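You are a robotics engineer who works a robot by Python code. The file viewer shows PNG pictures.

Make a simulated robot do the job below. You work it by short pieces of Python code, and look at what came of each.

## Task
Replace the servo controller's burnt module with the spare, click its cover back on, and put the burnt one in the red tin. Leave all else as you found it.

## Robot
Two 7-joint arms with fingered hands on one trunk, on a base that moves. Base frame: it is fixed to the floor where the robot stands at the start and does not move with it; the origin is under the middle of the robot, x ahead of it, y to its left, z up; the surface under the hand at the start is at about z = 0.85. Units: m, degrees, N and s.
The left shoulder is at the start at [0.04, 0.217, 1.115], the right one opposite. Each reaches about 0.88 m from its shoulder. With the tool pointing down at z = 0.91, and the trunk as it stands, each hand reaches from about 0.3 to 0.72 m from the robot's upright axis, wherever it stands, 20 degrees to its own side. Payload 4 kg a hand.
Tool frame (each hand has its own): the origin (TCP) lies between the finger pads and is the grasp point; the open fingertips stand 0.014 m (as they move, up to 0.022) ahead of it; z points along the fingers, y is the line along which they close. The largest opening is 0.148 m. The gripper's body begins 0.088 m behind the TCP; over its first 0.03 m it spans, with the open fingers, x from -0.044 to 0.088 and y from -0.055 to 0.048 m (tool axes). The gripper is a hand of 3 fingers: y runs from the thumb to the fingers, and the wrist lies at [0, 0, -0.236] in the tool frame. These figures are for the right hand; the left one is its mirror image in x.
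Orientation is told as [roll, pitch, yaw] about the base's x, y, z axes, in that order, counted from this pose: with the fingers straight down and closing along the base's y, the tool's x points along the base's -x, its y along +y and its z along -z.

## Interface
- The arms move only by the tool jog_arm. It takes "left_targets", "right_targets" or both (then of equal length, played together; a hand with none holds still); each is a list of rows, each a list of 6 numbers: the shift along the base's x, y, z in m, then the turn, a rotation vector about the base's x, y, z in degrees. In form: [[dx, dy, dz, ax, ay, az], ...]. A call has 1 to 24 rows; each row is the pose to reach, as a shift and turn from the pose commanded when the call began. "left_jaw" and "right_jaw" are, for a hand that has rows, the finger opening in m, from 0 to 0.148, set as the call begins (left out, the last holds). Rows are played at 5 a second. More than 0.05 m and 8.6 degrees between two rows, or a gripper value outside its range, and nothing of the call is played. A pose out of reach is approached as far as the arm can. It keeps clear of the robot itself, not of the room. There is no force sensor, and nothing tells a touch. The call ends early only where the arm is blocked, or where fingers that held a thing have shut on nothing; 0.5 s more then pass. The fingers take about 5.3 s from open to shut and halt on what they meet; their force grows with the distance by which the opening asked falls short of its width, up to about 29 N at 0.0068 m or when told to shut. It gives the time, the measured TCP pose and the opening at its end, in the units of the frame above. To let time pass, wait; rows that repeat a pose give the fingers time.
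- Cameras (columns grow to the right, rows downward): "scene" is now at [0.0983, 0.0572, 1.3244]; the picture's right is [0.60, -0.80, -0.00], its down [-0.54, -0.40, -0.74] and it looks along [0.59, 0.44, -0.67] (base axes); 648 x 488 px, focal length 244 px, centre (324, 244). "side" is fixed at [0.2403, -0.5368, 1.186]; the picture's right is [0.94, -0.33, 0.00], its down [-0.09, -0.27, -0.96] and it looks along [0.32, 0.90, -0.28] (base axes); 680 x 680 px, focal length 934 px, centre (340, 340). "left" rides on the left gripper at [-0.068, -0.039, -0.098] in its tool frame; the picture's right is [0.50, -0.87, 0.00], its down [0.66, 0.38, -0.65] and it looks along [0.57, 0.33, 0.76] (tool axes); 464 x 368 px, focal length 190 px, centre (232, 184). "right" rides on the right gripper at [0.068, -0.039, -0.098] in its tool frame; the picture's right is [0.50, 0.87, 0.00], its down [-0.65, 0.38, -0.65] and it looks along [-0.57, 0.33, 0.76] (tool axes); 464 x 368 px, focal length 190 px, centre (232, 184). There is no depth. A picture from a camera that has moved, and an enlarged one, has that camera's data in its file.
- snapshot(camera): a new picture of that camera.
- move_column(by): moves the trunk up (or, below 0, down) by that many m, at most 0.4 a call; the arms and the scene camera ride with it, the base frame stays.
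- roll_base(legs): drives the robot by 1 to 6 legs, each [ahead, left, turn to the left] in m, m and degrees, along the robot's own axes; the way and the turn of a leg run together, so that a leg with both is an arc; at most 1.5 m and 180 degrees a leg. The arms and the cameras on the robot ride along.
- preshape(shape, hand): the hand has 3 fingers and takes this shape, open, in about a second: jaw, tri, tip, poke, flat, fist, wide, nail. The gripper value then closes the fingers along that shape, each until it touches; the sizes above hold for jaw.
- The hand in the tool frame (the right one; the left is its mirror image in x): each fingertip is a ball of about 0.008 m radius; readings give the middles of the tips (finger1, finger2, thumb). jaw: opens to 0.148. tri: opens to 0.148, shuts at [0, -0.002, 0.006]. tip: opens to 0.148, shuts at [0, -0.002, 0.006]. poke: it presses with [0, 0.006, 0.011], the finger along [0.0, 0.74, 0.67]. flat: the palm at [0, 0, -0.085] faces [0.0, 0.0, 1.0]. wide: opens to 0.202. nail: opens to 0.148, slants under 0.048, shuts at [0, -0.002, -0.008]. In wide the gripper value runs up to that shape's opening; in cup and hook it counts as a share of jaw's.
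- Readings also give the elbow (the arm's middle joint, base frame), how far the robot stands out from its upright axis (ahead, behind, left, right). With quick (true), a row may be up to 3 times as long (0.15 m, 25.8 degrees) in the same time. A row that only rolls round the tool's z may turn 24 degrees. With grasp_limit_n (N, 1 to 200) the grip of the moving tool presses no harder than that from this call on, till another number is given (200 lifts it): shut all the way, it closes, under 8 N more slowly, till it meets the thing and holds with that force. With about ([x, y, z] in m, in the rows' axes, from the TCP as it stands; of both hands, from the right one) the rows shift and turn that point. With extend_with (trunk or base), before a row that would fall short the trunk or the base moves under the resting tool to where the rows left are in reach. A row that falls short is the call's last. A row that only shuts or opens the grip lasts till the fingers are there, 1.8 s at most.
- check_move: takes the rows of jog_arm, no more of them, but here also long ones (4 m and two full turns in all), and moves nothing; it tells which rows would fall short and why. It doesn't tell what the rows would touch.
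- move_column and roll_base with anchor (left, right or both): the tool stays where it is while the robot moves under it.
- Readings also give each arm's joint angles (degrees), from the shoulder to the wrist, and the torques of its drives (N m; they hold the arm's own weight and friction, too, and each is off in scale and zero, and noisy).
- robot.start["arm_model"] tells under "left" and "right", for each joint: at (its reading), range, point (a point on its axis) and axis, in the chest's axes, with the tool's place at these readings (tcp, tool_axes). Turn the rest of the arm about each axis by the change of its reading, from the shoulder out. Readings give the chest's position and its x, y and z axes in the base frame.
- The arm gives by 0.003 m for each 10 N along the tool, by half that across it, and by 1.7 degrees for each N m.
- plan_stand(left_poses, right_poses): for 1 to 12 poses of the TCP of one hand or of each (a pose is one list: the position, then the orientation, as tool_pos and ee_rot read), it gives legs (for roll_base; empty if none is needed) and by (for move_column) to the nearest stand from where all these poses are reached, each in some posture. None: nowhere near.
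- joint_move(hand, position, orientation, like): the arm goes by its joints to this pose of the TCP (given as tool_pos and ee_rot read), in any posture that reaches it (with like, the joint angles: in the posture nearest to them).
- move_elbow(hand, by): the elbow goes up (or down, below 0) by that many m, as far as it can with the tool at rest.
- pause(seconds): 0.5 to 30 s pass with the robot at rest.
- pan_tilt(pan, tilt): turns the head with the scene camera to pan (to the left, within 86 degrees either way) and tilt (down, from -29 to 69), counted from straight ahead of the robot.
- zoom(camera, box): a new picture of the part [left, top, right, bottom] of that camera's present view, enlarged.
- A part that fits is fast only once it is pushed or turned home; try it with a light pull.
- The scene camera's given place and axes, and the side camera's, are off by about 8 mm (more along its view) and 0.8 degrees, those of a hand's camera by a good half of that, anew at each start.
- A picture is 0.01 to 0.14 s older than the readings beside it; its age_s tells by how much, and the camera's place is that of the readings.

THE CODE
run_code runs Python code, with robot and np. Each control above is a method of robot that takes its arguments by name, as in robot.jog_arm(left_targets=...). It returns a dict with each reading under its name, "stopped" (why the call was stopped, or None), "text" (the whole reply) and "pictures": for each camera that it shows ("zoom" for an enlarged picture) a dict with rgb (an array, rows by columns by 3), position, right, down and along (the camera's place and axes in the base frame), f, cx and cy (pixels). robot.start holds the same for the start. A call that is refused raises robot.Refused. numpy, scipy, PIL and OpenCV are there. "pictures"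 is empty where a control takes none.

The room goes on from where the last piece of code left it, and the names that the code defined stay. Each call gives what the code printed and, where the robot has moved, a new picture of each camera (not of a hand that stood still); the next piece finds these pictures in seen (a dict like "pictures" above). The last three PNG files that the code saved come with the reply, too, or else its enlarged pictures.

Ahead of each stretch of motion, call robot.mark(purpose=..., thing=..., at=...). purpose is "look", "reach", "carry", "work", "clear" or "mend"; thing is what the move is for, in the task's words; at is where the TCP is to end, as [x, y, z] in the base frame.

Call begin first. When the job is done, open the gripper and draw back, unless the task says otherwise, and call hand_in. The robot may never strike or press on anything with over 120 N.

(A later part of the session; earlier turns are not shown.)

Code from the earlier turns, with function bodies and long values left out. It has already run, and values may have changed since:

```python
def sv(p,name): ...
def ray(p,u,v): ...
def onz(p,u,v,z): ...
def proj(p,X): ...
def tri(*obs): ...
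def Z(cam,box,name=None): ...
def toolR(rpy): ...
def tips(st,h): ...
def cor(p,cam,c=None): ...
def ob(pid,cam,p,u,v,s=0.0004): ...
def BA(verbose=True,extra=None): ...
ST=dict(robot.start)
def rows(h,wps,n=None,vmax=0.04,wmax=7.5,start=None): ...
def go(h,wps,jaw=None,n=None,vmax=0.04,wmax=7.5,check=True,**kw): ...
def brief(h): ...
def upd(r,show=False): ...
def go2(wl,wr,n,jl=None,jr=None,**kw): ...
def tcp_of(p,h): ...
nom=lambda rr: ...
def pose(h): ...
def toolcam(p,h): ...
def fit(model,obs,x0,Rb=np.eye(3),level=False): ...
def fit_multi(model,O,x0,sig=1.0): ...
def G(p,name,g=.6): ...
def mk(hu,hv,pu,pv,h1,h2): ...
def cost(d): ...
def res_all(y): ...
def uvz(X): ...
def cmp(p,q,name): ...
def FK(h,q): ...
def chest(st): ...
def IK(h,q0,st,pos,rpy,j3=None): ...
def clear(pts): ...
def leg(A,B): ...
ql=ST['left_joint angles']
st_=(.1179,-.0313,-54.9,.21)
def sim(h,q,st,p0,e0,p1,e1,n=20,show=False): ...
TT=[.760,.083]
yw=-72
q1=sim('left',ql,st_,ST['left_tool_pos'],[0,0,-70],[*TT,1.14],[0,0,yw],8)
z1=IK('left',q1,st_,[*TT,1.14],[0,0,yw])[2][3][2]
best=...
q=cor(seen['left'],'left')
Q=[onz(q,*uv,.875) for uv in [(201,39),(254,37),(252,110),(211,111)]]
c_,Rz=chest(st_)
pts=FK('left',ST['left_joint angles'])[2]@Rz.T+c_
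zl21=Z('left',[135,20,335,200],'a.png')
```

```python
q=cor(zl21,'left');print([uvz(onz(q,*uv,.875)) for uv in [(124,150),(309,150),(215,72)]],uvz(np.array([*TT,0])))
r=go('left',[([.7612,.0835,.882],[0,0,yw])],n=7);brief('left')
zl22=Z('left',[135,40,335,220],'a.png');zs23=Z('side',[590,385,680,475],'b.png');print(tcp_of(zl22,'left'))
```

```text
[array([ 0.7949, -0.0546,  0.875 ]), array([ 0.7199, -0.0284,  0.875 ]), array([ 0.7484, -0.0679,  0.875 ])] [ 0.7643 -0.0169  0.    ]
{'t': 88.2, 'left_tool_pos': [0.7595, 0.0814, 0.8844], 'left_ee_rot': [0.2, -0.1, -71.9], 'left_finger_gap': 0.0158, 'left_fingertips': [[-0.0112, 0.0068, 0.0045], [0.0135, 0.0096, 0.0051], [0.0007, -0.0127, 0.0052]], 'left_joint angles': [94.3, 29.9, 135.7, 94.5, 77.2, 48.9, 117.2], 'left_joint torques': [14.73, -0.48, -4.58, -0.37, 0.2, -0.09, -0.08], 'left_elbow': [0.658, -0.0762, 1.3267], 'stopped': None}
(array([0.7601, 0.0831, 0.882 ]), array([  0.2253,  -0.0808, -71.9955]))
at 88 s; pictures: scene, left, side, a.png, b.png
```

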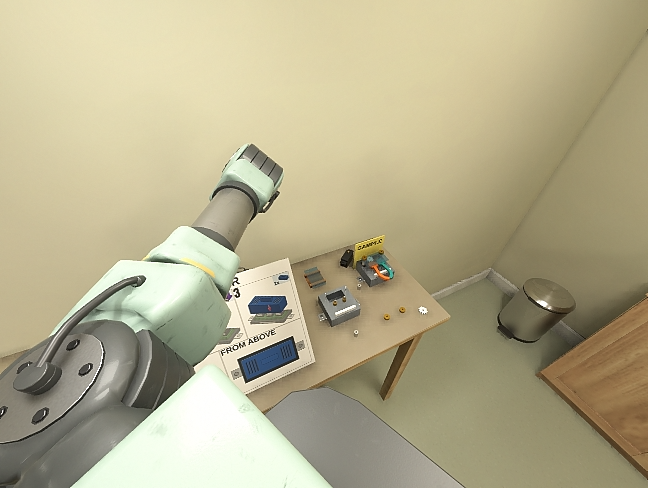

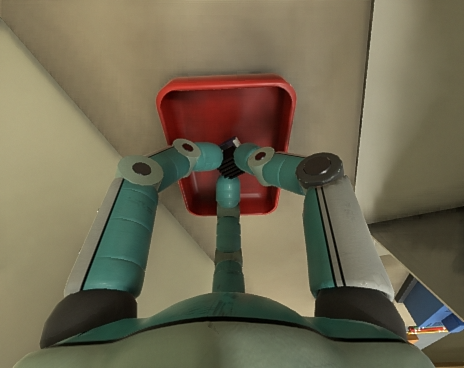

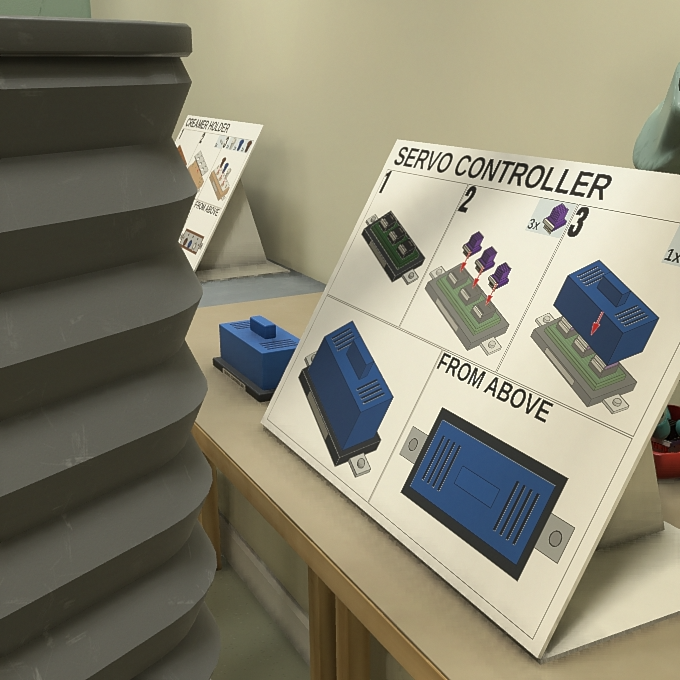

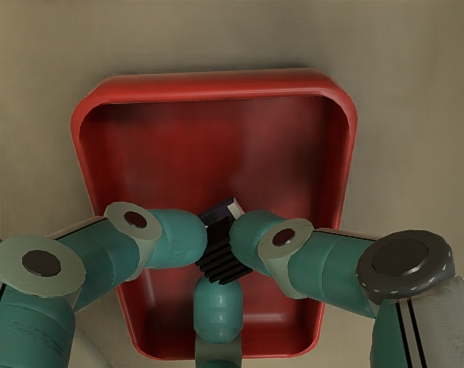

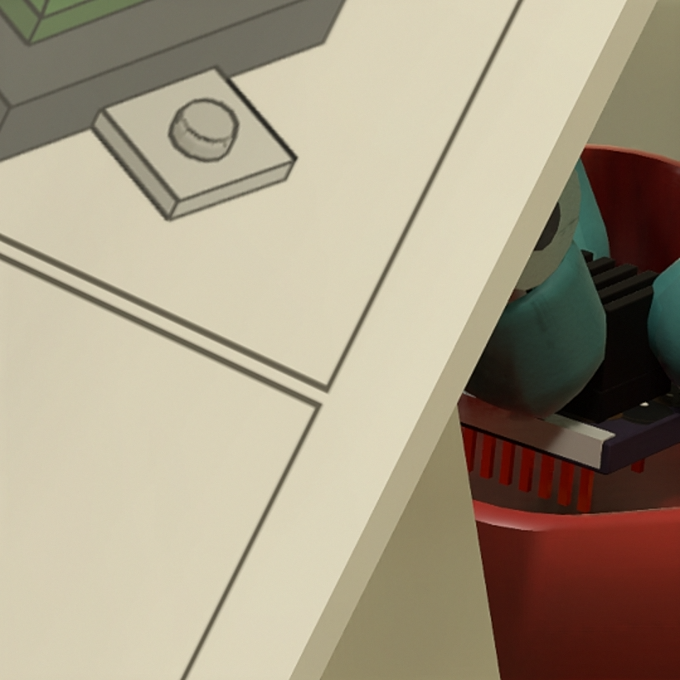

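```python
robot.mark(purpose="clear",thing="burnt module",at=[0.745,0.09,1.19])
r=upd(robot.jog_arm(left_targets=[[0,0,-.001,0,0,0]]*3,left_jaw=0.028));brief('left')
assert ST['left_finger_gap']>.025
q4=sim('left',ST['left_joint angles'],st_,ST['left_tool_pos'],[0,0,yw],[*TT,1.19],[0,0,yw],12,True)
r=go('left',[([.7603,.083,.93],[0,0,yw]),([.76,.083,1.09],[0,0,yw]),([.745,.09,1.19],[0,0,yw])],n=12);brief('left')
Z('left',[160,5,270,115],'a.png');Z('side',[590,385,680,475],'b.png');zs24=Z('side',[190,290,330,430],'c.png')
```

```text
{'t': 89.5, 'left_tool_pos': [0.7598, 0.0825, 0.881], 'left_ee_rot': [0.3, -0.1, -71.9], 'left_finger_gap': 0.0267, 'left_fingertips': [[-0.0171, 0.0107, 0.0058], [0.0195, 0.0109, 0.006], [0.0001, -0.0217, 0.0065]], 'left_joint angles': [92.6, 29.0, 135.0, 94.0, 78.2, 50.8, 116.7], 'left_joint torques': [15.46, -0.14, -5.0, -0.2, 0.1, -0.02, 0.05], 'left_elbow': [0.6532, -0.081, 1.3187], 'stopped': None}
[0.76  0.083 0.984] [106.  25. 123. 102.  66.  56. 119.] 0.0 elbow [ 0.625 -0.177  1.402] [0.278 0.174 0.147]
[0.76  0.083 1.087] [118.  20. 112. 106.  51.  64. 122.] 0.0 elbow [ 0.595 -0.18   1.474] [0.33  0.25  0.206]
[0.76  0.083 1.19 ] [127.  15. 102. 103.  35.  75. 127.] 0.0 elbow [ 0.559 -0.173  1.532] [0.358 0.34  0.291]
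{'t': 92.9, 'left_tool_pos': [0.7459, 0.0916, 1.1915], 'left_ee_rot': [-0.1, 0.2, -72.4], 'left_finger_gap': 0.0275, 'left_fingertips': [[-0.0193, 0.0115, 0.0066], [0.0195, 0.0109, 0.006], [0.0001, -0.0217, 0.0057]], 'left_joint angles': [129.3, 14.1, 100.7, 106.1, 34.4, 74.2, 123.9], 'left_joint torques': [13.34, -4.9, -5.36, -3.58, 0.13, 0.06, -0.04], 'left_elbow': [0.5684, -0.0962, 1.5382], 'stopped': None}
at 93 s; pictures: scene, left, side, a.png, b.png, c.png
```

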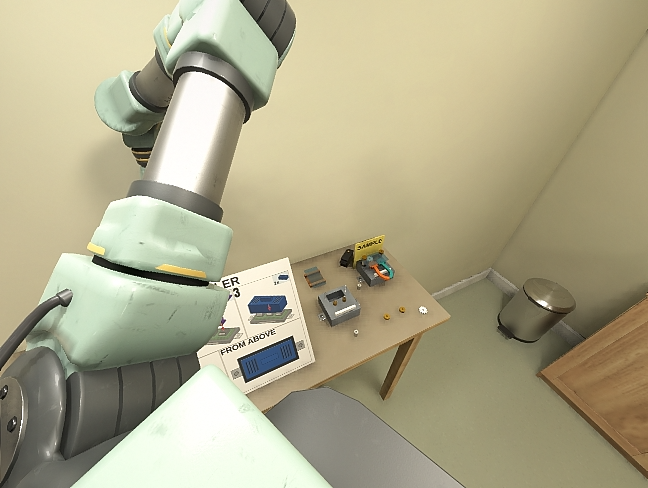

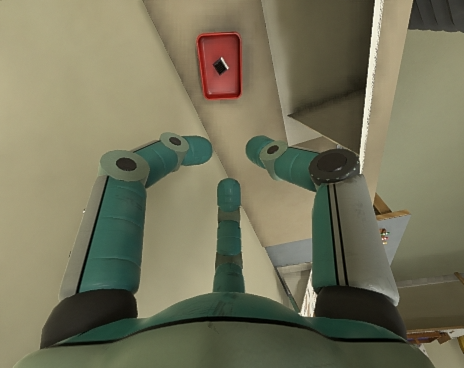

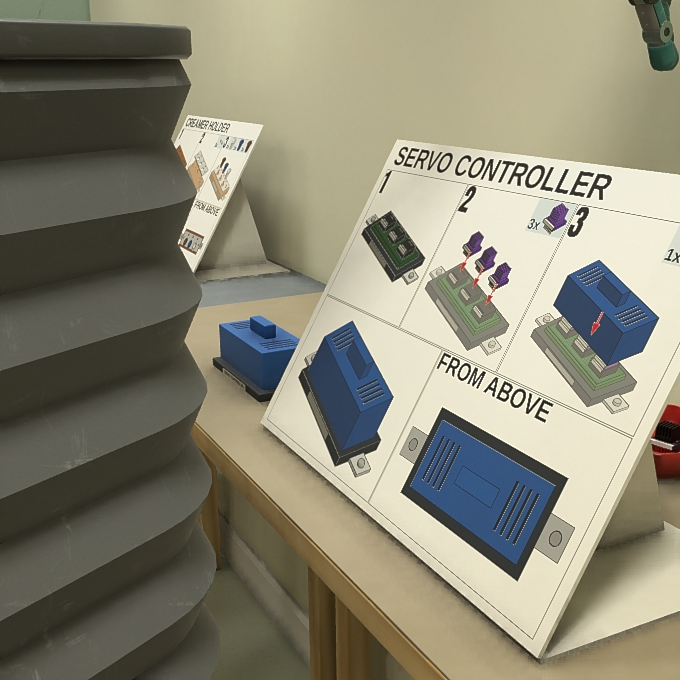

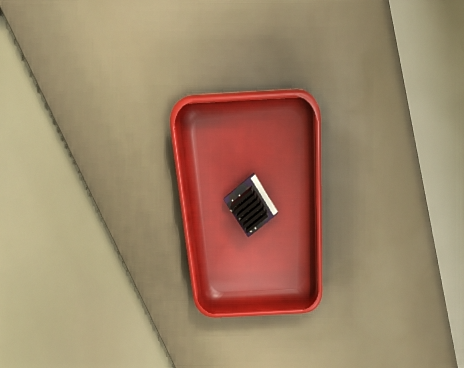

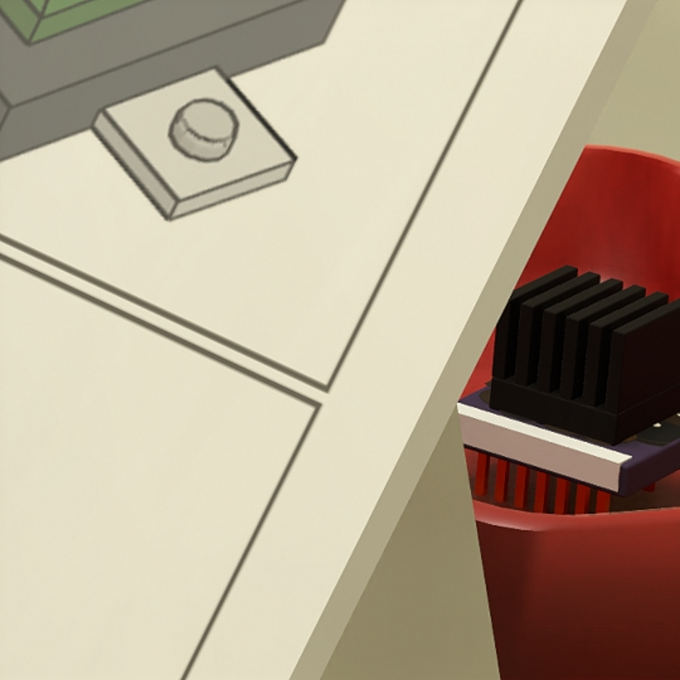

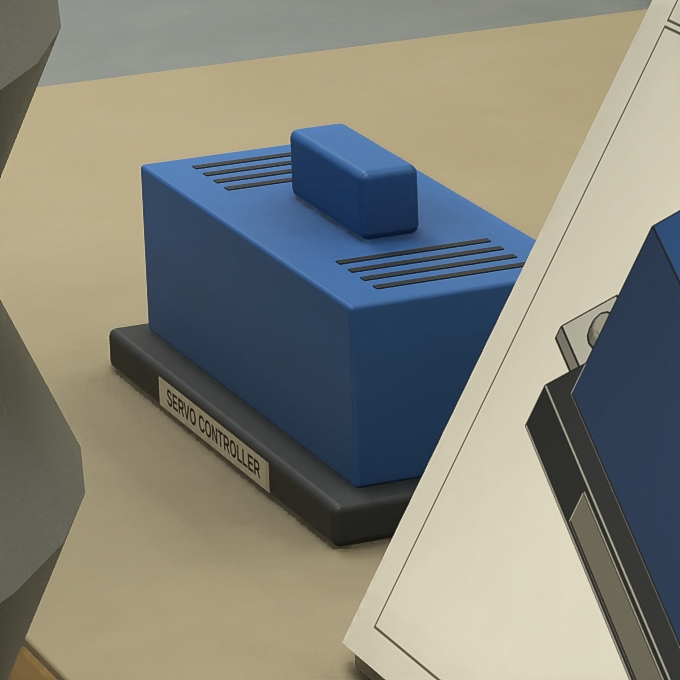

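Request:
hand_in()

```text
Handed in.
```

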